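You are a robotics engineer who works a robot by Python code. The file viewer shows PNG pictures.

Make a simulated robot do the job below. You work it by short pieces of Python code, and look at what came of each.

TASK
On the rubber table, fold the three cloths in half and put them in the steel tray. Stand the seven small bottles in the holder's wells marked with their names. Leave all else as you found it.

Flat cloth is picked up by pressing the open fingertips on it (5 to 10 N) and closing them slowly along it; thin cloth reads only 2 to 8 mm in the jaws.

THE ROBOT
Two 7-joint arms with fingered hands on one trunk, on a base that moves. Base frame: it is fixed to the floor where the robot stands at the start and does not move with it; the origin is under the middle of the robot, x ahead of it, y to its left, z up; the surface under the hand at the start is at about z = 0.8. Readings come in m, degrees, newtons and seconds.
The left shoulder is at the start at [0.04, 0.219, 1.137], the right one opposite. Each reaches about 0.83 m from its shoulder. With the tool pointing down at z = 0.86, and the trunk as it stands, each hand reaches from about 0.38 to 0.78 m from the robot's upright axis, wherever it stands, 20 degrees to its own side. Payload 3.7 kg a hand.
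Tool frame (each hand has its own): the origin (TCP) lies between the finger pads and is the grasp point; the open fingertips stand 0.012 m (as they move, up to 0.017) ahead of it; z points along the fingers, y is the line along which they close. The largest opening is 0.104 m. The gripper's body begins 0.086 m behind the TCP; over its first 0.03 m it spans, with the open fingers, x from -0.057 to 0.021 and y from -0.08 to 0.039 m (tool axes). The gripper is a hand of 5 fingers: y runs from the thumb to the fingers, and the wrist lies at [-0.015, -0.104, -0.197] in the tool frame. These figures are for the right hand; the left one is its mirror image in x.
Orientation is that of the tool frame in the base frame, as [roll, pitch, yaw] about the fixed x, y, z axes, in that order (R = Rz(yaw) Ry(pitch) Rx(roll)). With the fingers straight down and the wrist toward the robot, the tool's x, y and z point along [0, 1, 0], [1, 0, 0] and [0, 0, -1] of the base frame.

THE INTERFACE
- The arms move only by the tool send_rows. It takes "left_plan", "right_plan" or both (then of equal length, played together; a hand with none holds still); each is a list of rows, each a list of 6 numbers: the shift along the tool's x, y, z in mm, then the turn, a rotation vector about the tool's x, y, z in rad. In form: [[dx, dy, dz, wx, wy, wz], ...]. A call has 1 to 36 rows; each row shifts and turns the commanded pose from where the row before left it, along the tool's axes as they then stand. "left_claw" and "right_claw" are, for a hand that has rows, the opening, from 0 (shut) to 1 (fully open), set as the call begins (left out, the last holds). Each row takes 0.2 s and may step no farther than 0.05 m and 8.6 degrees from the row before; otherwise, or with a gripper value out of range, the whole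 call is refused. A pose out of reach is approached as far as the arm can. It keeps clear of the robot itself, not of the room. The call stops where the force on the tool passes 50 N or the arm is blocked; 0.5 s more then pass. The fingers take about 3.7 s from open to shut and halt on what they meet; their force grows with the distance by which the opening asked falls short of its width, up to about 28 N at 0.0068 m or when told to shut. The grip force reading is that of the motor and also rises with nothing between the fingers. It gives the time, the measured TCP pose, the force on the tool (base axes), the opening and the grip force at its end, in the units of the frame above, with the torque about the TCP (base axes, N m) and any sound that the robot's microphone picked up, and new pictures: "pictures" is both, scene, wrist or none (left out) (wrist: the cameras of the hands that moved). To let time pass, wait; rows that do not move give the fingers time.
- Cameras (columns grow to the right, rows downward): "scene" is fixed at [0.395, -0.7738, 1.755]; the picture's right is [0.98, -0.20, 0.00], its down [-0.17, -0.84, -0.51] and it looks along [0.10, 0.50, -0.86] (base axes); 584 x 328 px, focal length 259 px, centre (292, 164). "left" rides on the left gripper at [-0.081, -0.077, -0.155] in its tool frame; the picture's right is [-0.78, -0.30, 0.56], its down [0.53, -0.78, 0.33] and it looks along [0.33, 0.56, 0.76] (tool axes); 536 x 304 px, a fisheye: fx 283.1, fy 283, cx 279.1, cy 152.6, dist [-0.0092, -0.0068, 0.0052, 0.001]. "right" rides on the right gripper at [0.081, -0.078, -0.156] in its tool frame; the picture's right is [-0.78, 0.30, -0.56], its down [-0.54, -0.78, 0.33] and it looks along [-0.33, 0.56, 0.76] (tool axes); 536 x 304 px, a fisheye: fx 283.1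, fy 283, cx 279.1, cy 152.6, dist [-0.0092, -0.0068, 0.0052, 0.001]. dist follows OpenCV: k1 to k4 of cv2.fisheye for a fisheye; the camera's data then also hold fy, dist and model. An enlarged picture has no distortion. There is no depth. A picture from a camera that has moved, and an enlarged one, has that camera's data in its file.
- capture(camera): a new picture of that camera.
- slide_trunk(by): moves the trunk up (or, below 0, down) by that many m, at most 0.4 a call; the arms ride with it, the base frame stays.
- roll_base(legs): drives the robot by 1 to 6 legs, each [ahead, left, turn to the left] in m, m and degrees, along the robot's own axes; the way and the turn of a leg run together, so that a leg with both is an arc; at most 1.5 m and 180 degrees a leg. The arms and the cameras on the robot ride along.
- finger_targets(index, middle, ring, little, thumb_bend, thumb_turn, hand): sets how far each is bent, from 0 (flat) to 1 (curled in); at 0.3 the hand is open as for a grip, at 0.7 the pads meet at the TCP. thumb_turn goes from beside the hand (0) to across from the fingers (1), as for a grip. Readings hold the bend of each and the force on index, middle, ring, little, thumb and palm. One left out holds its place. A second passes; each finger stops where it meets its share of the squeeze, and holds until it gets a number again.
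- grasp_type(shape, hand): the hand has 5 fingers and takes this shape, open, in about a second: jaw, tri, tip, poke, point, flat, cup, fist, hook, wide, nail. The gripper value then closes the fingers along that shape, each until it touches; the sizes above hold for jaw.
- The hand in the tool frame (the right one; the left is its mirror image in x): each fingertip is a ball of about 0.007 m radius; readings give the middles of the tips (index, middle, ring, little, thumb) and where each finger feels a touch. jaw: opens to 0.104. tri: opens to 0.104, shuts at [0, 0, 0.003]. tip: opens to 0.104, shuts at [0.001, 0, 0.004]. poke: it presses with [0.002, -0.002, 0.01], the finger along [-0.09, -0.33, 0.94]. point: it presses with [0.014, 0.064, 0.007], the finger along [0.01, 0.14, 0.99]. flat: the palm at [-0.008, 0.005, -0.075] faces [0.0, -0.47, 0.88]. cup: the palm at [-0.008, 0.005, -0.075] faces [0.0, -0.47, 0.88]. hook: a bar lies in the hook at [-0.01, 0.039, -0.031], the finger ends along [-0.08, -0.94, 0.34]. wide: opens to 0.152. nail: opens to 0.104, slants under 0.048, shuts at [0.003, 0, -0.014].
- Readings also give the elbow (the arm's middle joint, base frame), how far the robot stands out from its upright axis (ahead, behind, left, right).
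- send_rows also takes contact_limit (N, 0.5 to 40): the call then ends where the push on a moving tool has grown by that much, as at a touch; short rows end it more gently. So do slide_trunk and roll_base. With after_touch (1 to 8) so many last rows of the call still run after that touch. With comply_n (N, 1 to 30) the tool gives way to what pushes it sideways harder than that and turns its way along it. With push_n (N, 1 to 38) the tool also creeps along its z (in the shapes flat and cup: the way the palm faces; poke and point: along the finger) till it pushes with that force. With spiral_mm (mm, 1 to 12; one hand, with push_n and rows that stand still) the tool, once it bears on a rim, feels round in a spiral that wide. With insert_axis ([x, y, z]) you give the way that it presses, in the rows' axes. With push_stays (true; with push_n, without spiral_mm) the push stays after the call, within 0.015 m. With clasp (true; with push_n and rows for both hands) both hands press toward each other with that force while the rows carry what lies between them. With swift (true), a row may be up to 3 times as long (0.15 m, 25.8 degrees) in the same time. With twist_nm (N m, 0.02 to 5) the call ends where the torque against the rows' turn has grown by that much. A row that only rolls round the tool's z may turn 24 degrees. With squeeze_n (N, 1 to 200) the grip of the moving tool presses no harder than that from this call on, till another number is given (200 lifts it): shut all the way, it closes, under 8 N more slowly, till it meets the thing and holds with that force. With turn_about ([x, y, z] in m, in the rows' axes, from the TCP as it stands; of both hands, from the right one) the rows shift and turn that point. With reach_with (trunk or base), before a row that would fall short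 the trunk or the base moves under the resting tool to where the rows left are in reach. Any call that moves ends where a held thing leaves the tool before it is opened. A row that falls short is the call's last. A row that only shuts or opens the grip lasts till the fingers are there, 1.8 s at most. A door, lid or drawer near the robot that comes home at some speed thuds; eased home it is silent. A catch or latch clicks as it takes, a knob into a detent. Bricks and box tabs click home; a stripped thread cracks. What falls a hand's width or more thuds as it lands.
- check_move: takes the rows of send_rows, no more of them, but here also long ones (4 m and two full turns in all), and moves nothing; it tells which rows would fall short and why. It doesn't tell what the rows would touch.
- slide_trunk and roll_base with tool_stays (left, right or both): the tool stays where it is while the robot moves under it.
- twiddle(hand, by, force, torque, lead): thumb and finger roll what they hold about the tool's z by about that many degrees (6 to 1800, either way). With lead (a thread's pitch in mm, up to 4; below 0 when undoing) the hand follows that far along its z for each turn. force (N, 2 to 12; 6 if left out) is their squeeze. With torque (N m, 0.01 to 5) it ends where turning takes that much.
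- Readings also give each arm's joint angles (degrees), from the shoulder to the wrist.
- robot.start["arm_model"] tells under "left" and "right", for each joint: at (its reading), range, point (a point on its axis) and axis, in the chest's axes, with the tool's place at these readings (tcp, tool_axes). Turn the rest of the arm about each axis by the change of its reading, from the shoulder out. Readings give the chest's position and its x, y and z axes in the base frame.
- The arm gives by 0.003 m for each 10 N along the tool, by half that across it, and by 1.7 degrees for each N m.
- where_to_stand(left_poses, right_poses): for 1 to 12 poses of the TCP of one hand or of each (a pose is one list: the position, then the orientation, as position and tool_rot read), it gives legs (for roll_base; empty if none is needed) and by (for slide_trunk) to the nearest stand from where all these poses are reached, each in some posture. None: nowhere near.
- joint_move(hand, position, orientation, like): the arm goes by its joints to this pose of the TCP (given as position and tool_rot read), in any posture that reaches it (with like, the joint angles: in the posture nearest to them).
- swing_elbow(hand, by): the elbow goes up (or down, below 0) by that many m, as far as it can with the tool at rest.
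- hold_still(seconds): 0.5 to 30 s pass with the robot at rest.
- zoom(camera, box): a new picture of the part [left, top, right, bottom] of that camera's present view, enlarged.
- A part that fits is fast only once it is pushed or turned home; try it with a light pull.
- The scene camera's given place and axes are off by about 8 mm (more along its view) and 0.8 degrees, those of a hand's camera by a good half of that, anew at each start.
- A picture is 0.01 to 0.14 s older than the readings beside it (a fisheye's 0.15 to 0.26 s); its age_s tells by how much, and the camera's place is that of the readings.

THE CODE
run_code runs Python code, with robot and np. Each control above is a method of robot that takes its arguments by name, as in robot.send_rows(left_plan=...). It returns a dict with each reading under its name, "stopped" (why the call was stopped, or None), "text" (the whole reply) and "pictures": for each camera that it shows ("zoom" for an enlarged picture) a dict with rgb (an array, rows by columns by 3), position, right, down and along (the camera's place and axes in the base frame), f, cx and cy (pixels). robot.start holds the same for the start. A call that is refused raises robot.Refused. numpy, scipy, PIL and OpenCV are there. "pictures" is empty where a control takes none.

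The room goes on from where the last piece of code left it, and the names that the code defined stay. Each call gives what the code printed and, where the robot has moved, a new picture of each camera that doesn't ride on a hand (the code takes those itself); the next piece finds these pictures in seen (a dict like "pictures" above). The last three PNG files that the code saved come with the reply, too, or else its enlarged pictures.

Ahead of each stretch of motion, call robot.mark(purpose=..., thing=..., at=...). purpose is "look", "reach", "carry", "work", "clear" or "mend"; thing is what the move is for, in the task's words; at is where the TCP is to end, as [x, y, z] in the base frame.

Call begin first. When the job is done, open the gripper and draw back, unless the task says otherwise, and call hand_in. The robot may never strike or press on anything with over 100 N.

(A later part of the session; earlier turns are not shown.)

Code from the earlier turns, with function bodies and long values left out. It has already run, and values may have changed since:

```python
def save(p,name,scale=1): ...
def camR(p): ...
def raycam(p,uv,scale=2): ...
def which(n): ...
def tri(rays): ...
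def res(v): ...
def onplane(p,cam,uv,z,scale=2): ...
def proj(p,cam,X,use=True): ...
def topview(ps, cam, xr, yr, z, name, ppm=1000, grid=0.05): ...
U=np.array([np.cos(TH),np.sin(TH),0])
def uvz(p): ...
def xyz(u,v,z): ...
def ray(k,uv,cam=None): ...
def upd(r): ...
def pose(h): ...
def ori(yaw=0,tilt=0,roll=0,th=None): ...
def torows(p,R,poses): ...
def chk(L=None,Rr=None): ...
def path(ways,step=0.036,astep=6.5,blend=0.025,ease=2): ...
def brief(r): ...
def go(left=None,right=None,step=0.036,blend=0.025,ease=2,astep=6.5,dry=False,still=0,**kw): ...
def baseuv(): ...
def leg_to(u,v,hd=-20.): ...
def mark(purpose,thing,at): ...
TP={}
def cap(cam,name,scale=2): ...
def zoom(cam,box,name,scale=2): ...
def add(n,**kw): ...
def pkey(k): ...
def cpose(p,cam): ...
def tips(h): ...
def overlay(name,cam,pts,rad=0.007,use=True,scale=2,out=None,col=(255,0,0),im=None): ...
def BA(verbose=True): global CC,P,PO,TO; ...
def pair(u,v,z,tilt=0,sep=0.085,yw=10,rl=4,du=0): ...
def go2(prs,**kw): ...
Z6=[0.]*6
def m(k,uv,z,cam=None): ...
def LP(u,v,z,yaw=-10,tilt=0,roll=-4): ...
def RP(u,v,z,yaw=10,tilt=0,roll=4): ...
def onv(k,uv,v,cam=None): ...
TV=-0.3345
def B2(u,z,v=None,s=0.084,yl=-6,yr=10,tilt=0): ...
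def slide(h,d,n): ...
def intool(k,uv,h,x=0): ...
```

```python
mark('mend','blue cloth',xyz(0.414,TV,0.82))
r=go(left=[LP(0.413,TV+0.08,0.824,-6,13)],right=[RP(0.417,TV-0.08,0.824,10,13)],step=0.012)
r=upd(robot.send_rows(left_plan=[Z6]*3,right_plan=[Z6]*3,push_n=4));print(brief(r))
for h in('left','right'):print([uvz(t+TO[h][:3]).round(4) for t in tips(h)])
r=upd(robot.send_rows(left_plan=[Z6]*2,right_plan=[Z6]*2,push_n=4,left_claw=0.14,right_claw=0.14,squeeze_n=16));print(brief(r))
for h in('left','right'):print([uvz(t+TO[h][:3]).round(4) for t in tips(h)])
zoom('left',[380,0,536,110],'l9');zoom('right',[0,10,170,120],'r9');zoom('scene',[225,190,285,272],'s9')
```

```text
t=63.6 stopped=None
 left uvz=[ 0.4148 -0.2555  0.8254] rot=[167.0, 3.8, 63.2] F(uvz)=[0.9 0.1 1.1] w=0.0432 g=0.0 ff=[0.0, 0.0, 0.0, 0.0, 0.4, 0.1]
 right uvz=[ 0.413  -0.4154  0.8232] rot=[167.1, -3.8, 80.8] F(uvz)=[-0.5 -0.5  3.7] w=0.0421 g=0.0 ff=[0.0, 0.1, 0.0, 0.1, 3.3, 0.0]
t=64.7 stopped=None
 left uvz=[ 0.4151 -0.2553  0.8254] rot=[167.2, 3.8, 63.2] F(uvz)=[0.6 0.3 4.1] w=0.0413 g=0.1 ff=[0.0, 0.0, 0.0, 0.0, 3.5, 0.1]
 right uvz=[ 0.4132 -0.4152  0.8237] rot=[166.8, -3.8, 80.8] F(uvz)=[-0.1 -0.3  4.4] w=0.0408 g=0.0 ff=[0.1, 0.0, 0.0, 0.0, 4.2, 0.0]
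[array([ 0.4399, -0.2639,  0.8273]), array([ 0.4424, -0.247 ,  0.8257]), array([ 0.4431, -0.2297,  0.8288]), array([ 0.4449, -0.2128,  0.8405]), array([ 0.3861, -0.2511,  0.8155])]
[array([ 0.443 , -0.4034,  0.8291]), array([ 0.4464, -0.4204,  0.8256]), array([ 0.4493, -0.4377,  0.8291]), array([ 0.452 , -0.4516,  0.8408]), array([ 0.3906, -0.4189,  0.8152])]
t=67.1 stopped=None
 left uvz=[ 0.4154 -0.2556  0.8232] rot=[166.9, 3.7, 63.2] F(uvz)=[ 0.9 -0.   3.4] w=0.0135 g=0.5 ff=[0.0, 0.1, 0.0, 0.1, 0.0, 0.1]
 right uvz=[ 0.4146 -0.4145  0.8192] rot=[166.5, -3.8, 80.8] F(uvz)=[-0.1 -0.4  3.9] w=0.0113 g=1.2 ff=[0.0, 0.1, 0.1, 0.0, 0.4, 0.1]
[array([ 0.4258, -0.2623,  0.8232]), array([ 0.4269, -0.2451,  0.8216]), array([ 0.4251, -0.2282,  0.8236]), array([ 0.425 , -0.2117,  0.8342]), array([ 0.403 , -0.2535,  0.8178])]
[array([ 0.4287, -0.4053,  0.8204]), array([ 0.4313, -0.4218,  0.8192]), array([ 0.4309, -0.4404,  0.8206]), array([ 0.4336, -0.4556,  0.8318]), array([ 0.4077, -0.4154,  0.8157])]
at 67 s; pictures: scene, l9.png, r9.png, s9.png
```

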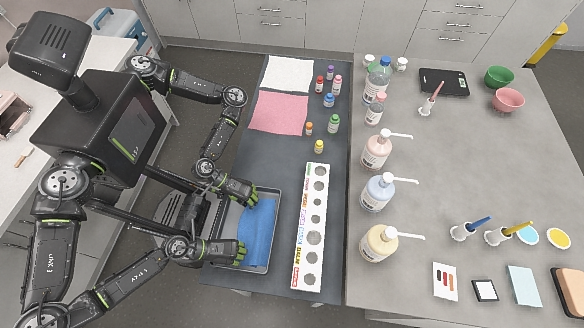

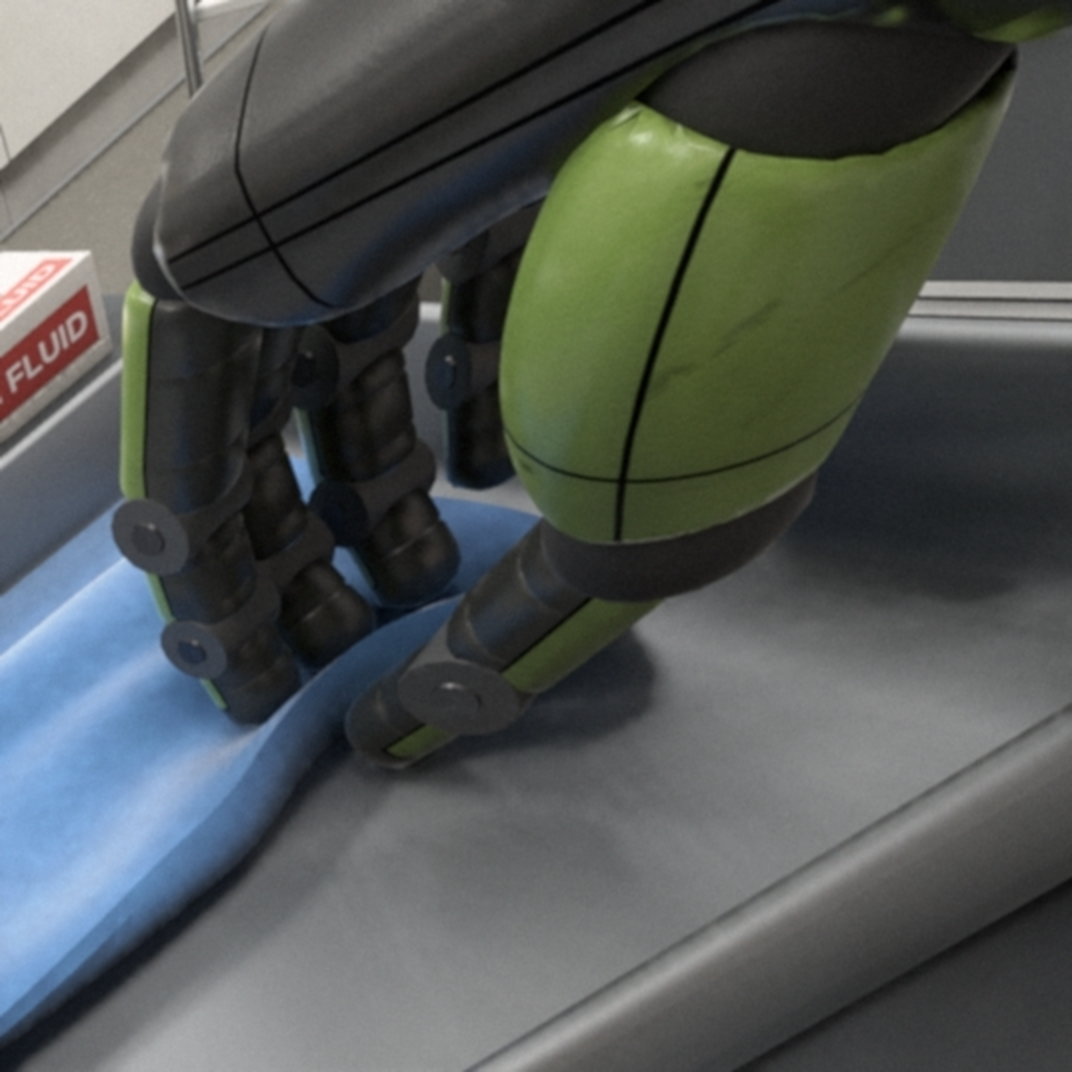

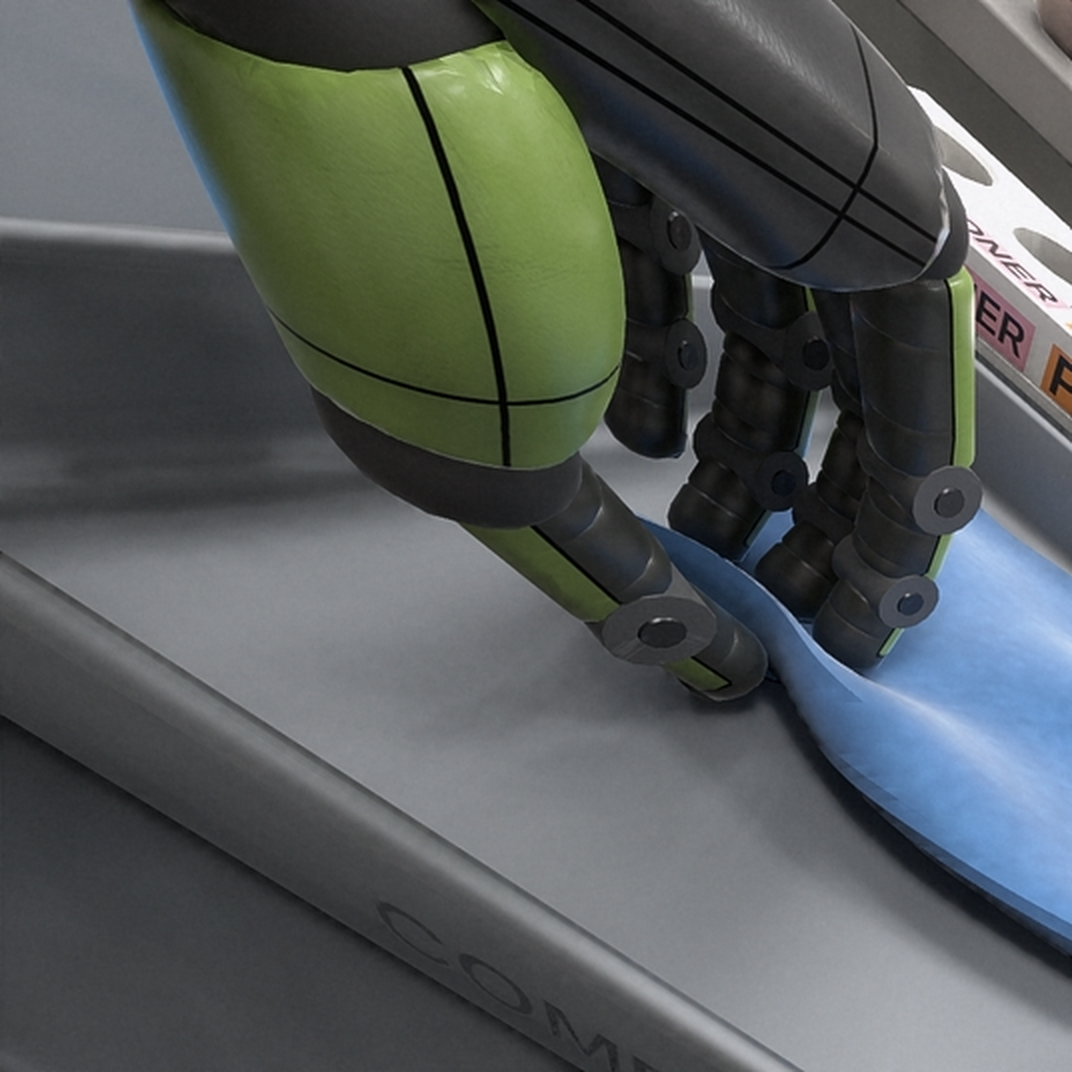

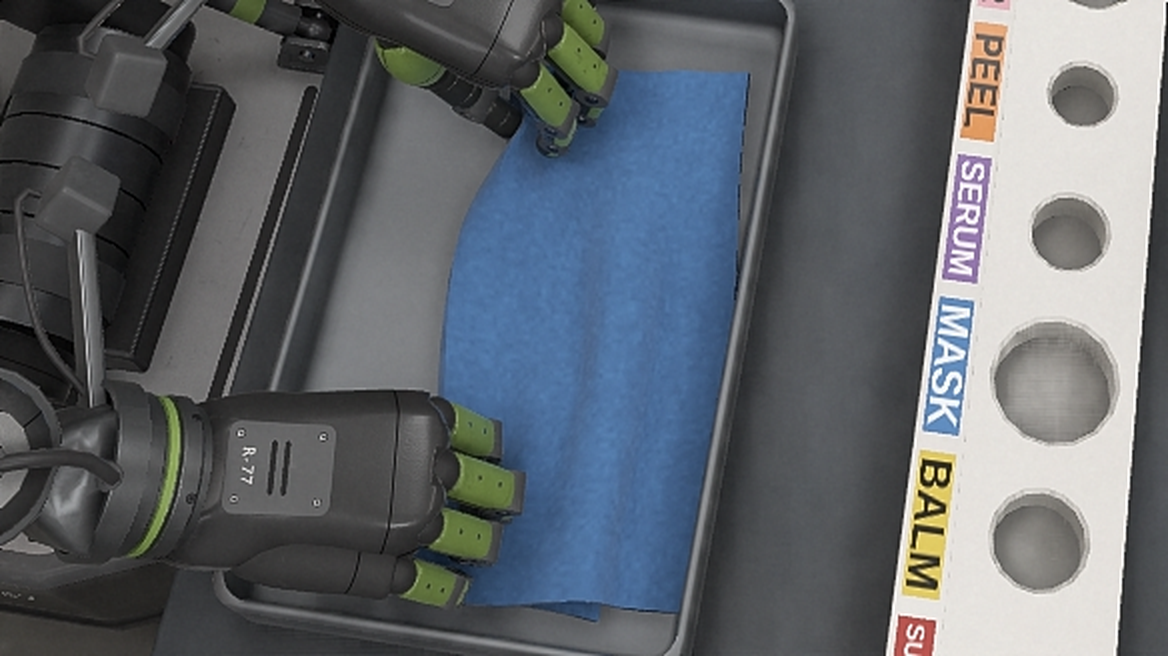

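```python
r=upd(robot.send_rows(left_plan=[Z6]*3,right_plan=[Z6]*3,push_n=3,left_claw=0.0,right_claw=0.0,squeeze_n=14));print(brief(r))
for h in('left','right'):print([uvz(t+TO[h][:3]).round(4) for t in tips(h)])
zoom('left',[380,0,536,110],'l9');zoom('right',[0,10,170,120],'r9')
def B3(u,z,tilt=0): return LP(u-0.002,TV+0.08,z,-6,tilt),RP(u+0.002,TV-0.08,z,10,tilt)
w=[B3(0.41,0.90,8),B3(0.37,0.975),B3(0.292,0.975),B3(0.292,0.90),B3(0.34,0.872),B3(0.40,0.852),B3(0.49,0.83)]
print(go2(w,dry=True,step=0.03,blend=0.012))
```

```text
t=68.4 stopped=None
 left uvz=[ 0.4155 -0.256   0.824 ] rot=[166.9, 3.8, 63.2] F(uvz)=[ 1.1 -0.1  4.4] w=0.0084 g=14.5 ff=[0.1, 0.0, 0.0, 0.1, 0.0, 0.0]
 right uvz=[ 0.4146 -0.4141  0.8193] rot=[166.5, -3.8, 80.8] F(uvz)=[0.6 0.6 3.6] w=0.0095 g=13.6 ff=[0.1, 0.0, 0.0, 0.1, 0.0, 0.1]
[array([ 0.4248, -0.2624,  0.8227]), array([ 0.4264, -0.2455,  0.8224]), array([ 0.4231, -0.2279,  0.8231]), array([ 0.4243, -0.2126,  0.8337]), array([ 0.4068, -0.2558,  0.8196])]
[array([ 0.4286, -0.4064,  0.8207]), array([ 0.4315, -0.4233,  0.8198]), array([ 0.4305, -0.4404,  0.8197]), array([ 0.4316, -0.455 ,  0.832 ]), array([ 0.4111, -0.4137,  0.8179])]
(20, 'right hand would fall short: row 9, 10 (row 9: joint 4 at its end (1 is at the shoulder); short by 0.024 m and 0.0 degrees; another posture of the arm reaches the last pose; with reach_with the robot looks for a place from which the rows are in reach)\nleft fingertips at the last pose, as now bent (base frame): [[0.381, -0.418, 0.825], [0.389, -0.403, 0.825], [0.392, -0.386, 0.826], [0.401, -0.372, 0.837], [0.367, -0.405, 0.826]]\nright fingertips at the last pose, as now bent (base frame): [[0.328, -0.554, 0.825], [0.325, -0.571, 0.824], [0.318, -0.586, 0.825], [0.318, -0.602, 0.837], [0.309, -0.555, 0.827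]]')
at 68 s; pictures: scene, l9.png, r9.png
```

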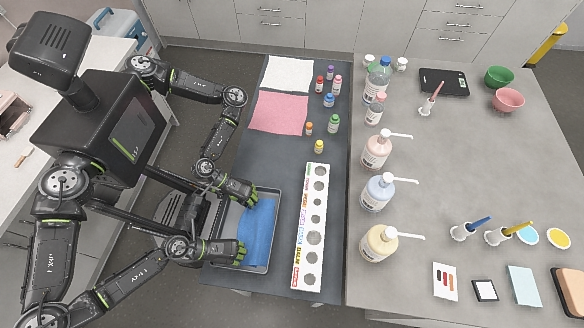

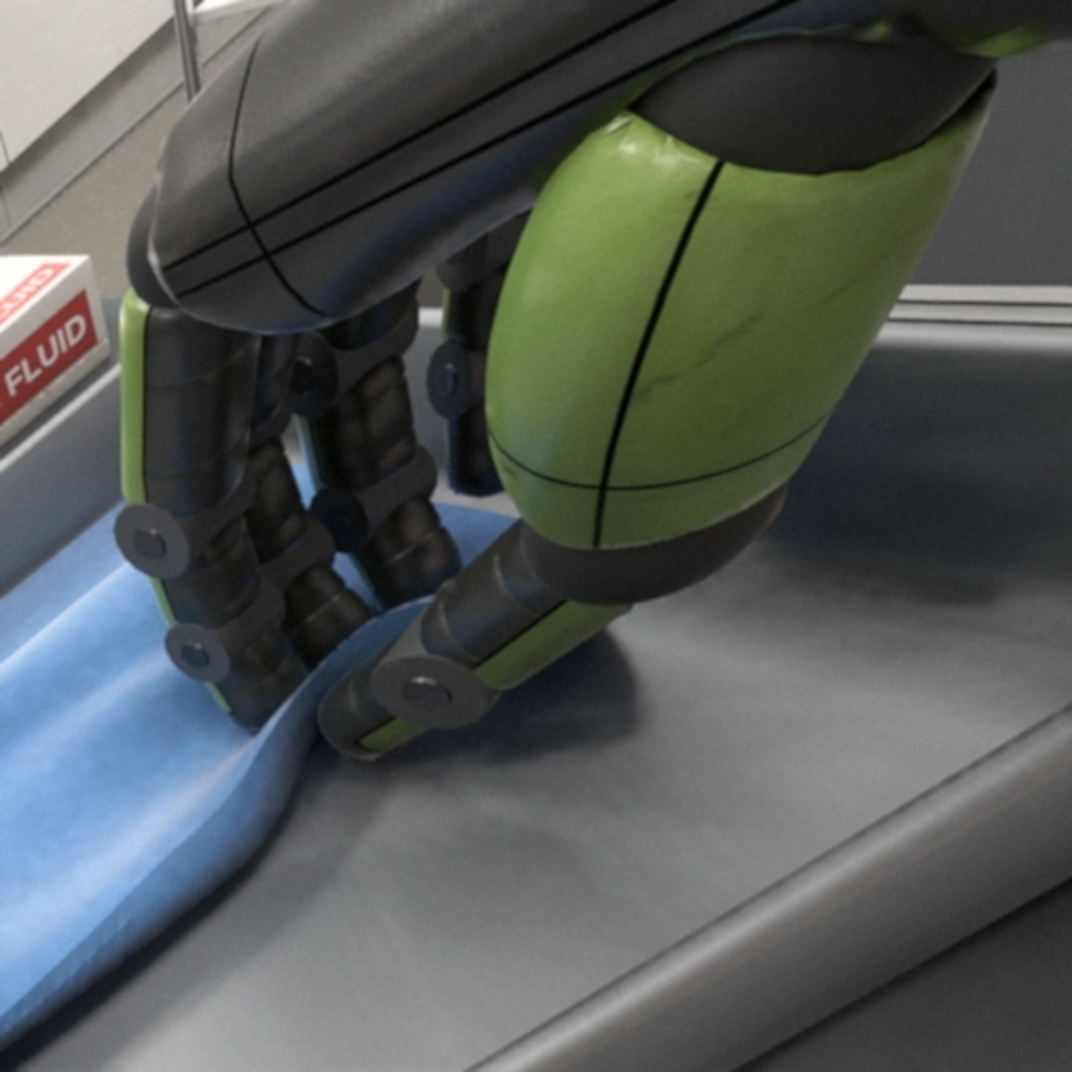

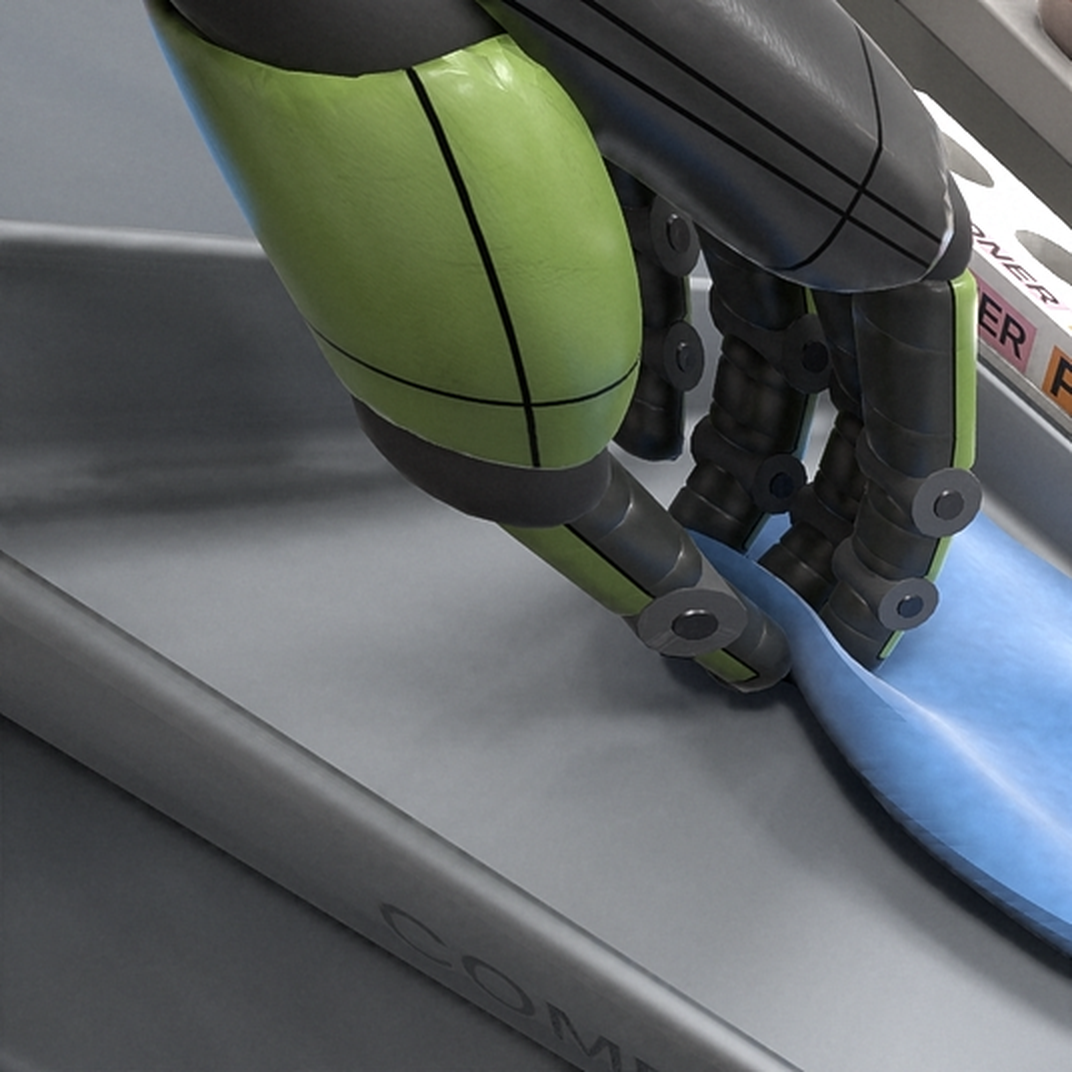

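```python
w=[B3(0.41,0.90,5),B3(0.37,0.965,-8),B3(0.295,0.965,-16),B3(0.295,0.90,-16),B3(0.34,0.872,-14),B3(0.40,0.852,-12),B3(0.49,0.83,-10)]
print(go2(w,dry=True,step=0.03,blend=0.012)[1][:300])
mark('mend','blue cloth',xyz(0.37,TV,0.965))
r=go2(w[:2],step=0.022)
zoom('scene',[205,180,275,272],'s9');cap('left','La');cap('right','Ra')
```

```text
every row is in reach
left fingertips at the last pose, as now bent (base frame): [[0.381, -0.418, 0.823], [0.388, -0.403, 0.822], [0.391, -0.385, 0.825], [0.402, -0.373, 0.835], [0.366, -0.405, 0.828]]
right fingertips at the last pose, as now bent (base frame): [[0.327, -0.554, 0.823], [0.324, -0.
t=70.9 stopped=None
 left uvz=[ 0.3704 -0.2552  0.9638] rot=[-171.7, 4.1, 64.4] F(uvz)=[-0.4 -0.7 -0.4] w=0.0065 g=13.6 ff=[0.0, 0.0, 0.0, 0.1, 0.0, 0.1]
 right uvz=[ 0.3683 -0.4161  0.9628] rot=[-171.6, -4.1, 79.3] F(uvz)=[0.1 0.1 0.2] w=0.0051 g=14.0 ff=[0.0, 0.0, 0.1, 0.1, 0.1, 0.0]
at 72 s; pictures: scene, s9.png, La.png, Ra.png
```

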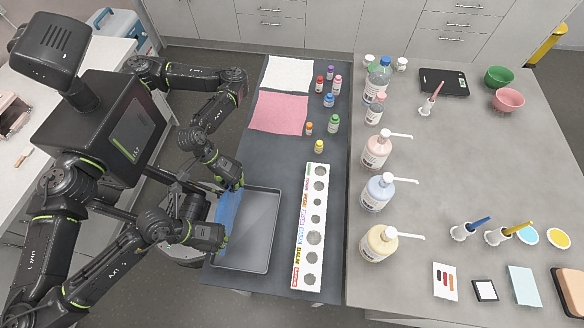

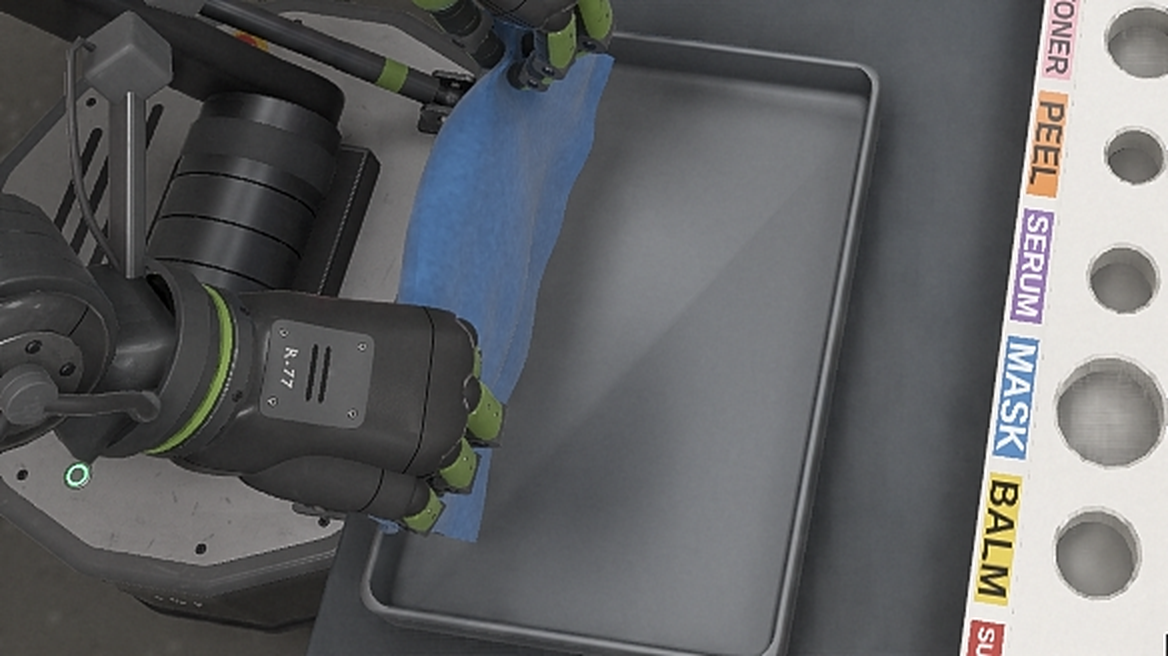

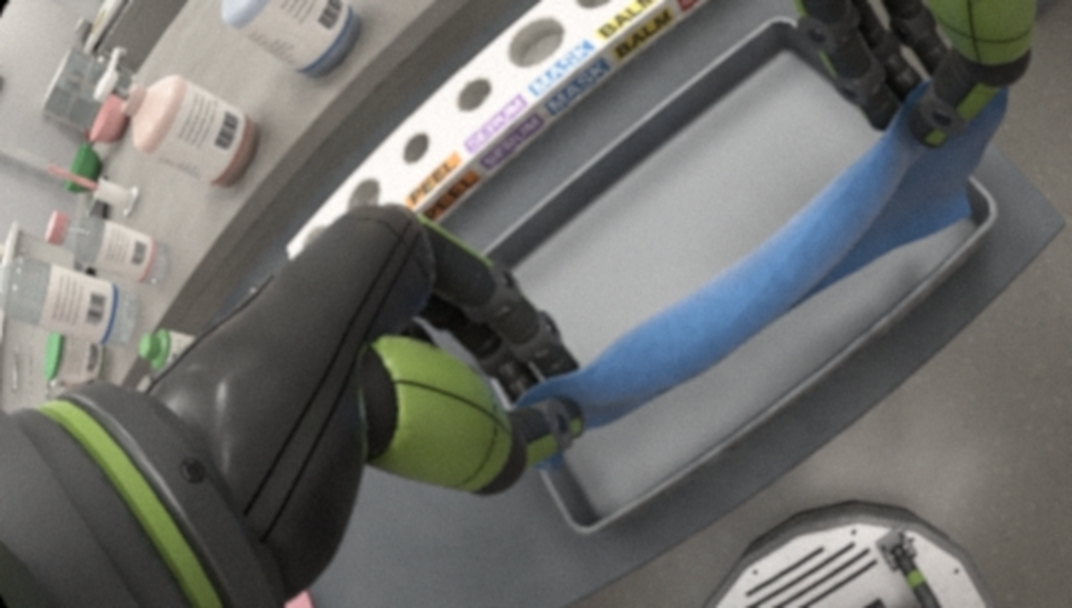

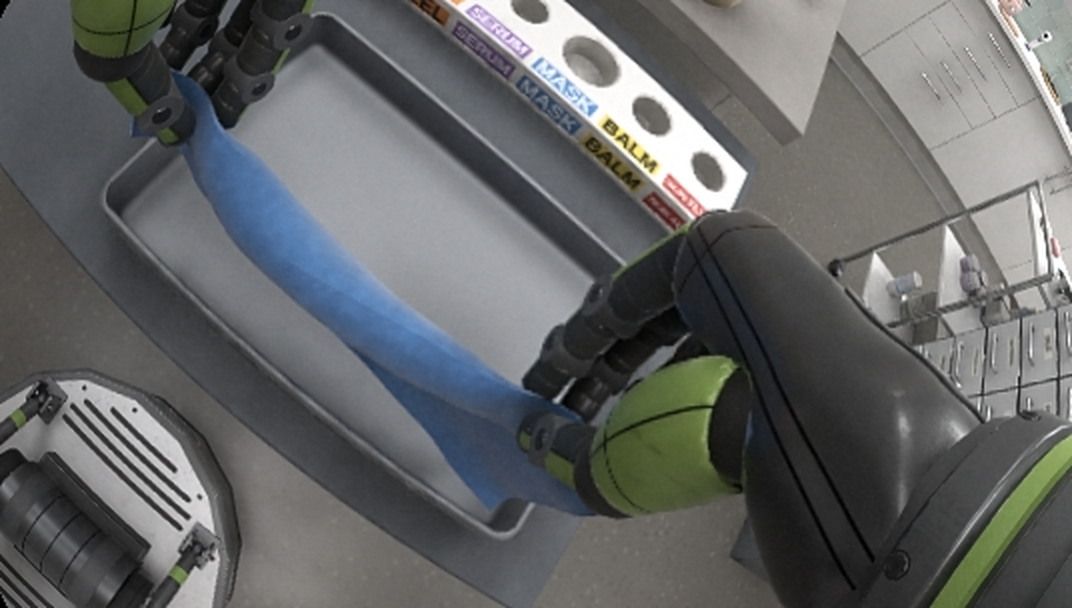

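```python
mark('carry','blue cloth',xyz(0.485,TV,0.835))
r=go2([B3(0.295,0.965,-16),B3(0.295,0.915,-16),B3(0.345,0.875,-14),B3(0.41,0.853,-12),B3(0.485,0.838,-10)],step=0.022,blend=0.012)
zoom('scene',[215,185,285,272],'s9');cap('left','La');cap('right','Ra')
```

```text
t=75.9 stopped=None
 left uvz=[ 0.4864 -0.2548  0.8389] rot=[-170.2, 4.0, 64.7] F(uvz)=[-0.3 -0.6  0.2] w=0.0065 g=14.1 ff=[0.0, 0.1, 0.0, 0.1, 0.1, 0.0]
 right uvz=[ 0.4843 -0.4139  0.837 ] rot=[-170.2, -3.6, 79.6] F(uvz)=[-0.1  0.3 -0.2] w=0.0038 g=13.5 ff=[0.0, 0.0, 0.0, 0.1, 0.0, 0.0]
at 76 s; pictures: scene, s9.png, La.png, Ra.png
```

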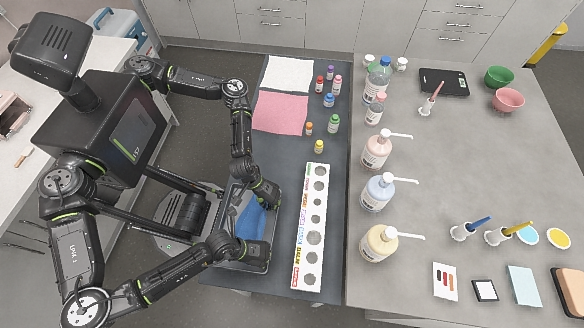

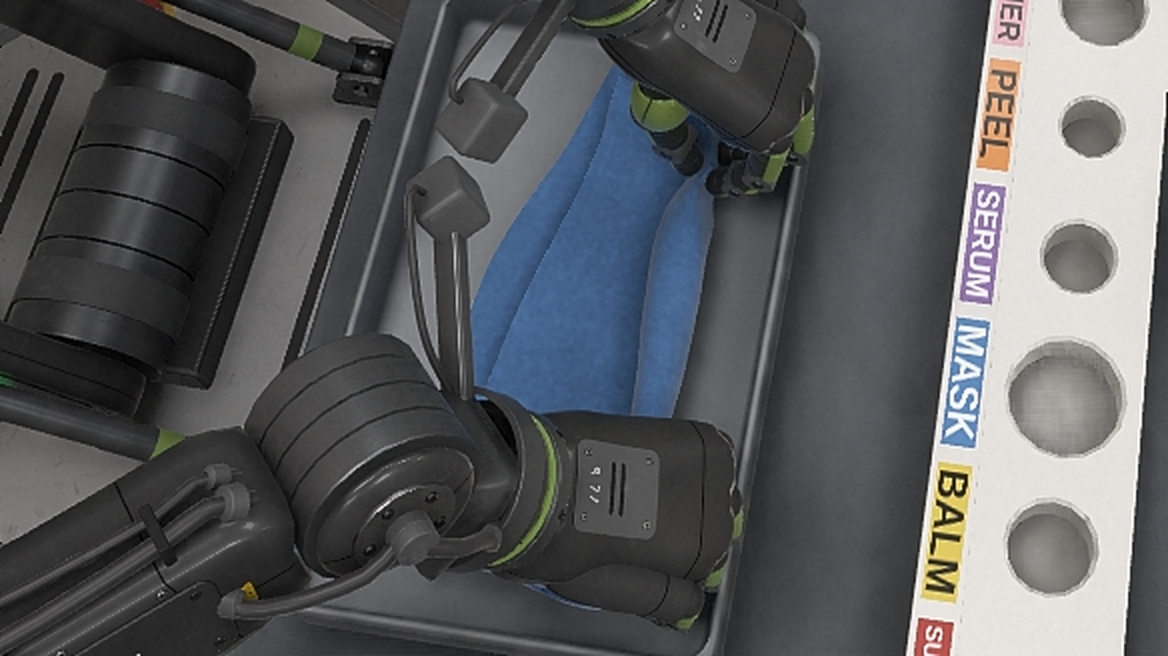

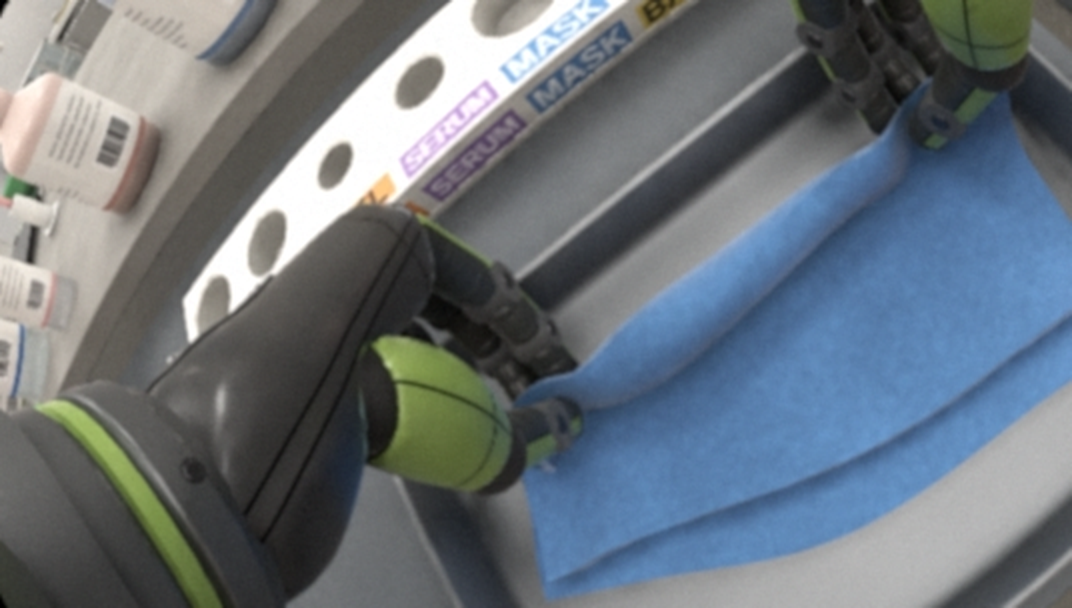

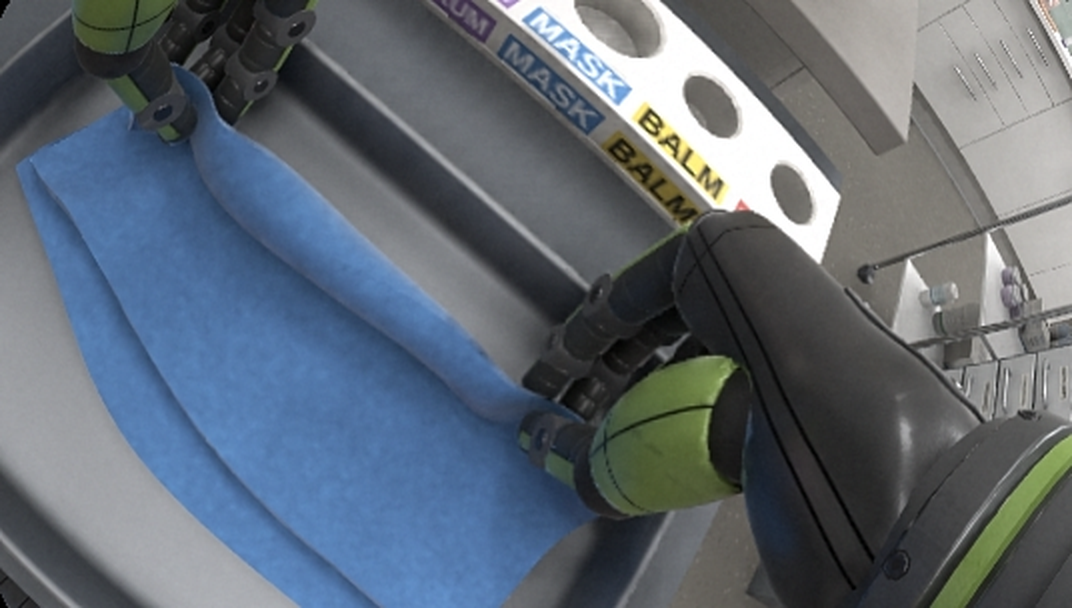

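```python
print([m('Ra',uv,.803) for uv in [(17,167),(110,410),(270,605)]],[m('Ra',uv,.809) for uv in [(33,163),(190,420),(375,605)]])
r=go(left=[LP(0.481,TV+0.08,0.829,-6,-10)],right=[RP(0.487,TV-0.08,0.827,10,-10)],step=0.008,ease=1)
r=upd(robot.send_rows(left_plan=[Z6]*2+slide('left',-0.012*U,3),right_plan=[Z6]*2+slide('right',-0.004*U,3),push_n=2.5));print(brief(r))
mark('clear','blue cloth',xyz(0.475,TV,0.9))
r=upd(robot.send_rows(left_plan=[Z6]*2,right_plan=[Z6]*2,left_claw=0.35,right_claw=0.35));print(brief(r))
zoom('scene',[215,185,285,272],'s9');cap('left','La');cap('right','Ra')
```

```text
[array([ 0.422 , -0.1929,  0.803 ]), array([ 0.3894, -0.2948,  0.803 ]), array([ 0.3727, -0.3804,  0.803 ])] [array([ 0.4283, -0.2023,  0.809 ]), array([ 0.4082, -0.3211,  0.809 ]), array([ 0.3964, -0.4095,  0.809 ])]
t=77.0 stopped=None
 left uvz=[ 0.484  -0.2556  0.8313] rot=[-170.4, 4.1, 64.8] F(uvz)=[-0.2 -0.6  4.8] w=0.0065 g=14.1 ff=[0.0, 1.2, 0.0, 0.1, 0.0, 0.1]
 right uvz=[ 0.4833 -0.4153  0.8274] rot=[-170.2, -4.3, 79.1] F(uvz)=[-1.2  0.3  4.2] w=0.0035 g=14.1 ff=[0.0, 3.2, 0.1, 0.1, 0.0, 0.0]
t=78.5 stopped=None
 left uvz=[ 0.4715 -0.2552  0.8328] rot=[-170.3, 4.0, 64.7] F(uvz)=[ 0.6 -0.6  2. ] w=0.0065 g=13.8 ff=[0.0, 0.0, 0.0, 0.0, 0.0, 0.1]
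 right uvz=[ 0.4791 -0.4163  0.8271] rot=[-169.8, -4.3, 79.0] F(uvz)=[-0.1  0.3  0.9] w=0.0019 g=6.0 ff=[0.1, 0.0, 0.0, 0.0, 0.0, 0.0]
t=80.2 stopped=None
 left uvz=[ 0.4715 -0.255   0.8321] rot=[-170.2, 4.0, 64.8] F(uvz)=[-0.  -0.9 -0.1] w=0.0354 g=0.1 ff=[0.1, 0.1, 0.0, 0.0, 0.0, 0.0]
 right uvz=[ 0.4793 -0.4162  0.8269] rot=[-169.8, -4.3, 79.0] F(uvz)=[0.2 0.2 0.2] w=0.0381 g=0.0 ff=[0.0, 0.0, 0.0, 0.0, 0.0, 0.0]
at 80 s; pictures: scene, s9.png, La.png, Ra.png
```

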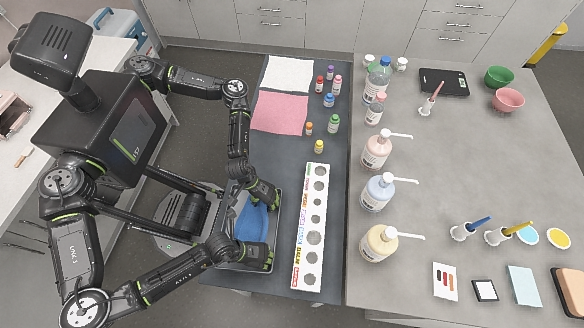

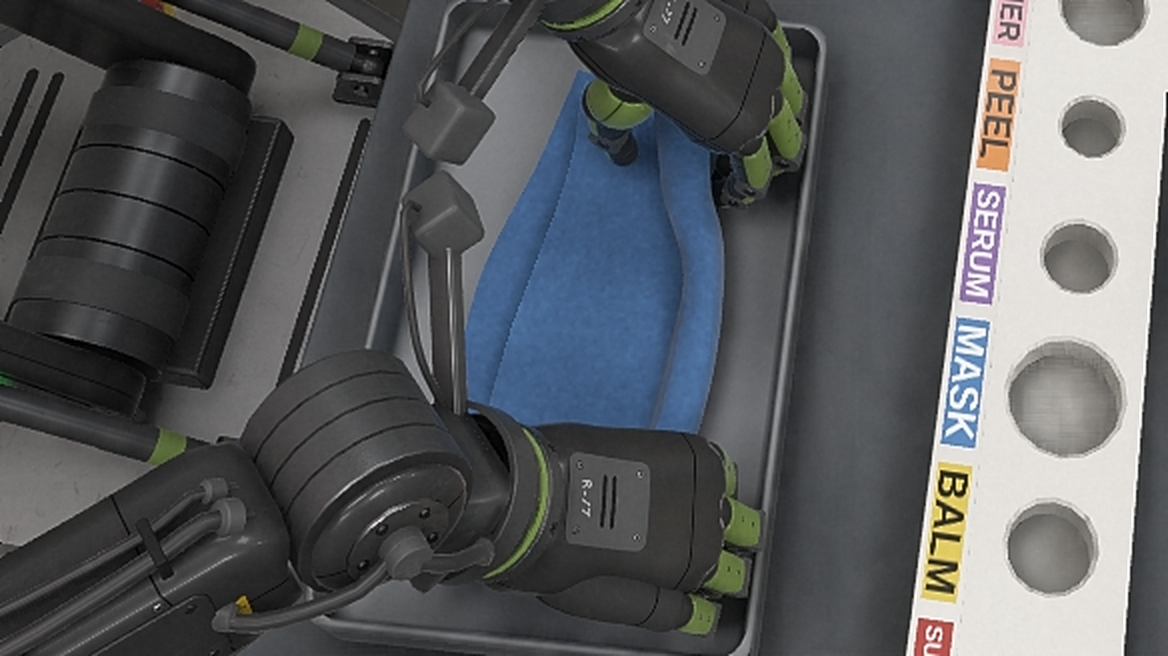

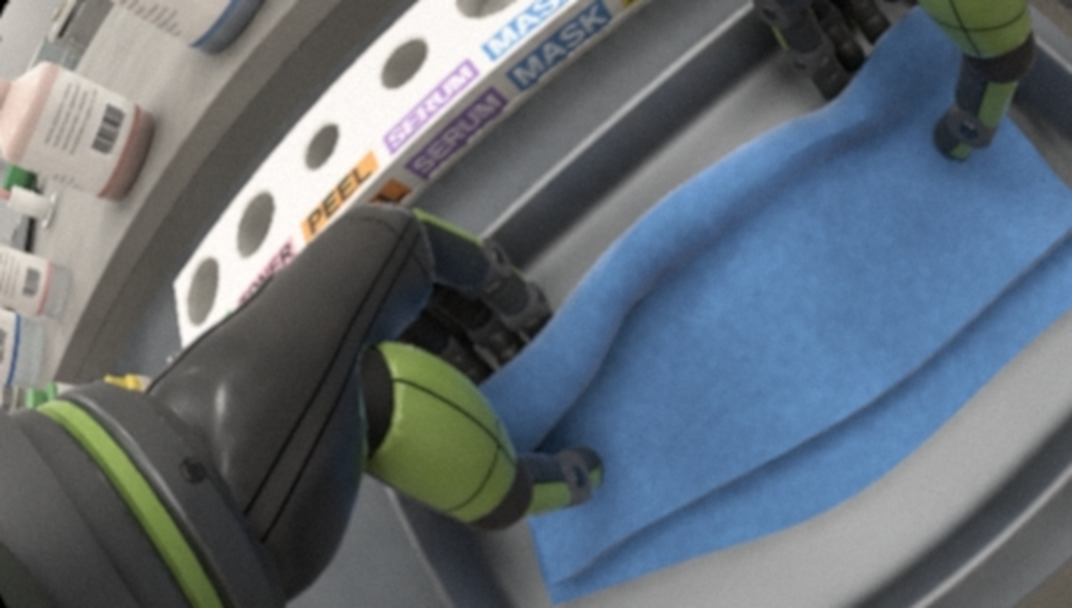

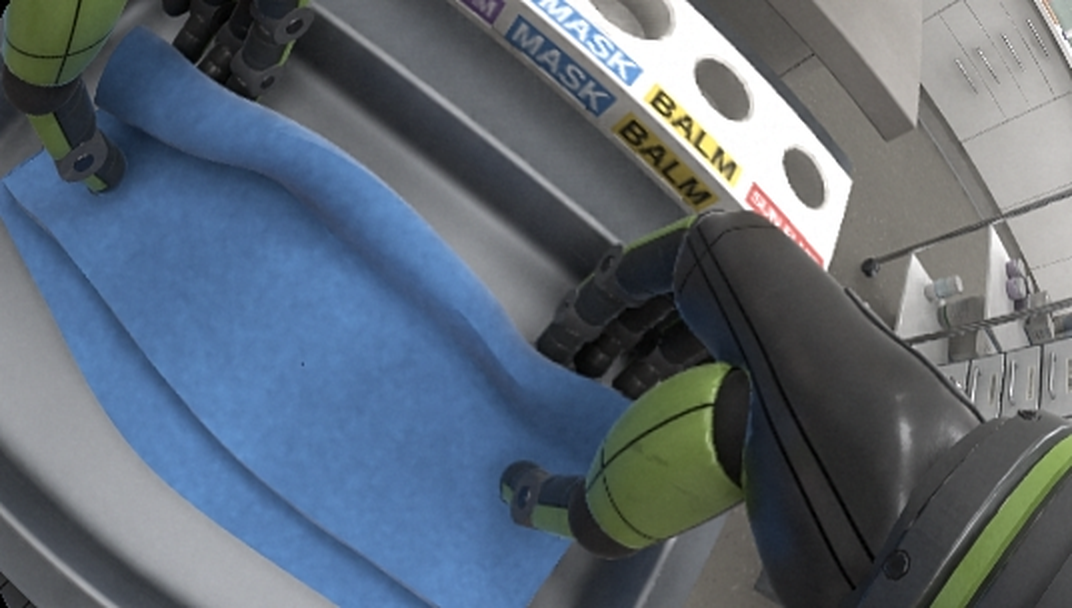

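```python
r=go(left=[LP(0.481,TV+0.08,0.85,-6,-8),LP(0.51,TV+0.08,0.868,-6,-4),LP(0.51,TV+0.13,0.95,-8,0)],right=[RP(0.49,TV-0.08,0.847,10,-8),RP(0.515,TV-0.08,0.866,10,-4),RP(0.51,TV-0.04,0.95,10,0)],step=0.02,blend=0.01)
zoom('scene',[215,180,290,275],'s9');cap('left','La');cap('right','Ra')
```

```text
t=82.8 stopped=None
 left uvz=[ 0.5136 -0.2061  0.9502] rot=[-179.6, 4.0, 61.7] F(uvz)=[ 0.4 -0.3  0. ] w=0.0354 g=0.0 ff=[0.1, 0.0, 0.0, 0.0, 0.1, 0.0]
 right uvz=[ 0.5061 -0.3745  0.9487] rot=[-179.8, -4.0, 80.2] F(uvz)=[0.1 0.4 0.3] w=0.0370 g=0.0 ff=[0.1, 0.0, 0.0, 0.0, 0.1, 0.0]
at 83 s; pictures: scene, s9.png, La.png, Ra.png
```

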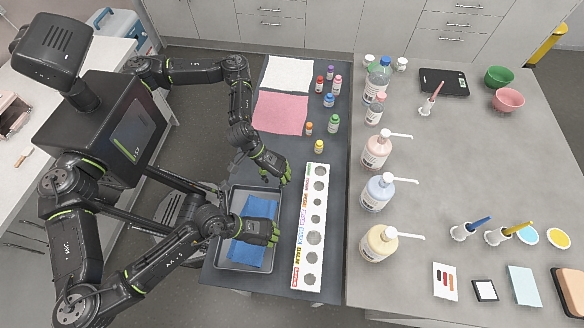

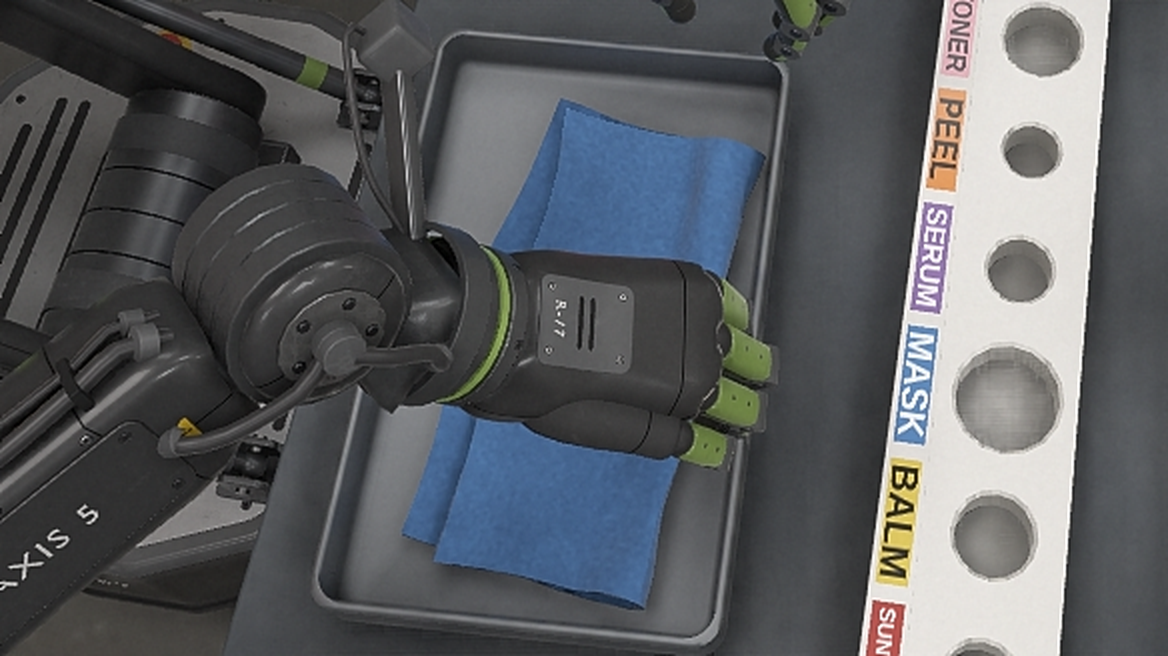

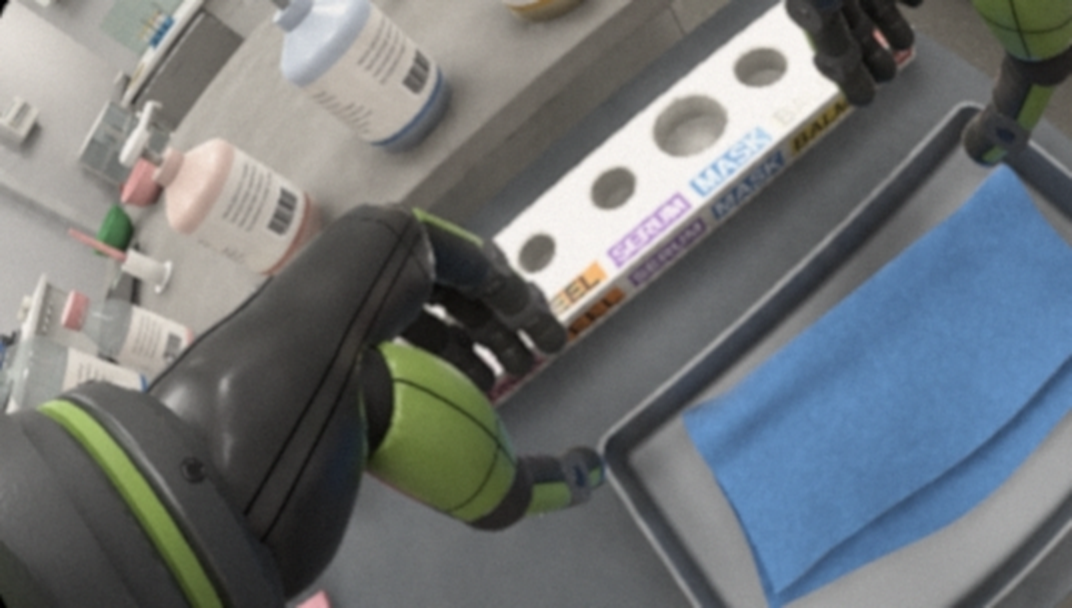

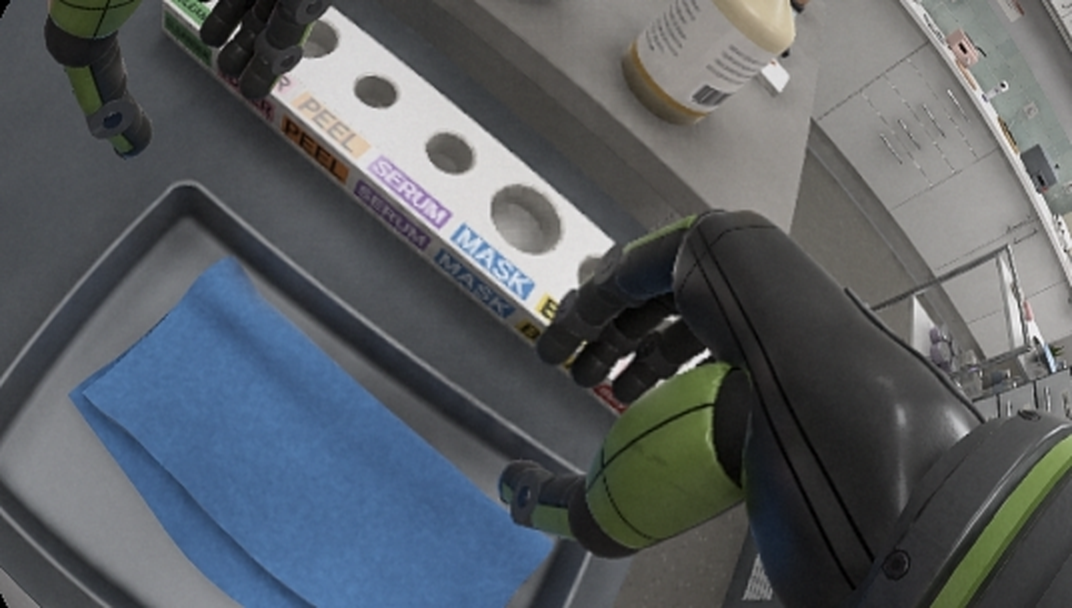

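```python
print([m('s9',uv,z,'scene') for uv,z in [((561,98),.803),((568,107),.81),((402,535),.803),((435,561),.81),((645,608),.812),((765,157),.815)]])
def B4(u,v,z,tilt=0,s=0.095,yw=10,du=0): return LP(u-du,v+s,z,-yw,tilt,0),RP(u+du,v-s,z,yw,tilt,0)
def chk2(prs): return chk([p[0] for p in prs],[p[1] for p in prs]).split('\nleft fing')[0]
vb0=baseuv()[0][1]
for vb in(-0.04,0.0,0.04):
    d=vb0-vb
    print(vb,chk2([B4(0.466,0.246+d,0.9),B4(0.466,0.246+d,0.812),B4(0.466,0.246+d,0.96),B4(0.59,TV+d,0.96),B4(0.59,TV+d,0.9),B4(0.5,TV+d,0.86),B4(0.40,TV+d,0.84)]))
```

```text
[array([ 0.4088, -0.2053,  0.803 ]), array([ 0.4157, -0.213 ,  0.81  ]), array([ 0.3866, -0.4526,  0.803 ]), array([ 0.4082, -0.4631,  0.81  ]), array([ 0.5167, -0.4686,  0.812 ]), array([ 0.5325, -0.2271,  0.815 ])]
-0.04 left hand would fall short: row 4, 5 (row 4: joint 2 at its end (1 is at the shoulder); short by 0.017 m and 0.0 degrees; another posture of the arm reaches the last pose; with reach_with the robot looks for a place from which the rows are in reach)
0.0 left hand would fall short: row 4, 5, 6 (row 4: joint 2 at its end (1 is at the shoulder); short by 0.051 m and 0.0 degrees; another posture of the arm reaches the last pose; with reach_with the robot looks for a place from which the rows are in reach)
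0.04 left hand would fall short: row 4, 5, 6, 7 (row 4: joint 2 at its end (1 is at the shoulder); short by 0.087 m and 0.0 degrees; no clear posture reaches the last pose from here; it does with the base -0.071 m ahead and -0.071 to the left; it does with the tool turned by [-14.0, -4.0, 0.0] degrees about the base axes; with reach_with the robot looks for a place from which the rows are in reach)
at 83 s; pictures: scene
```

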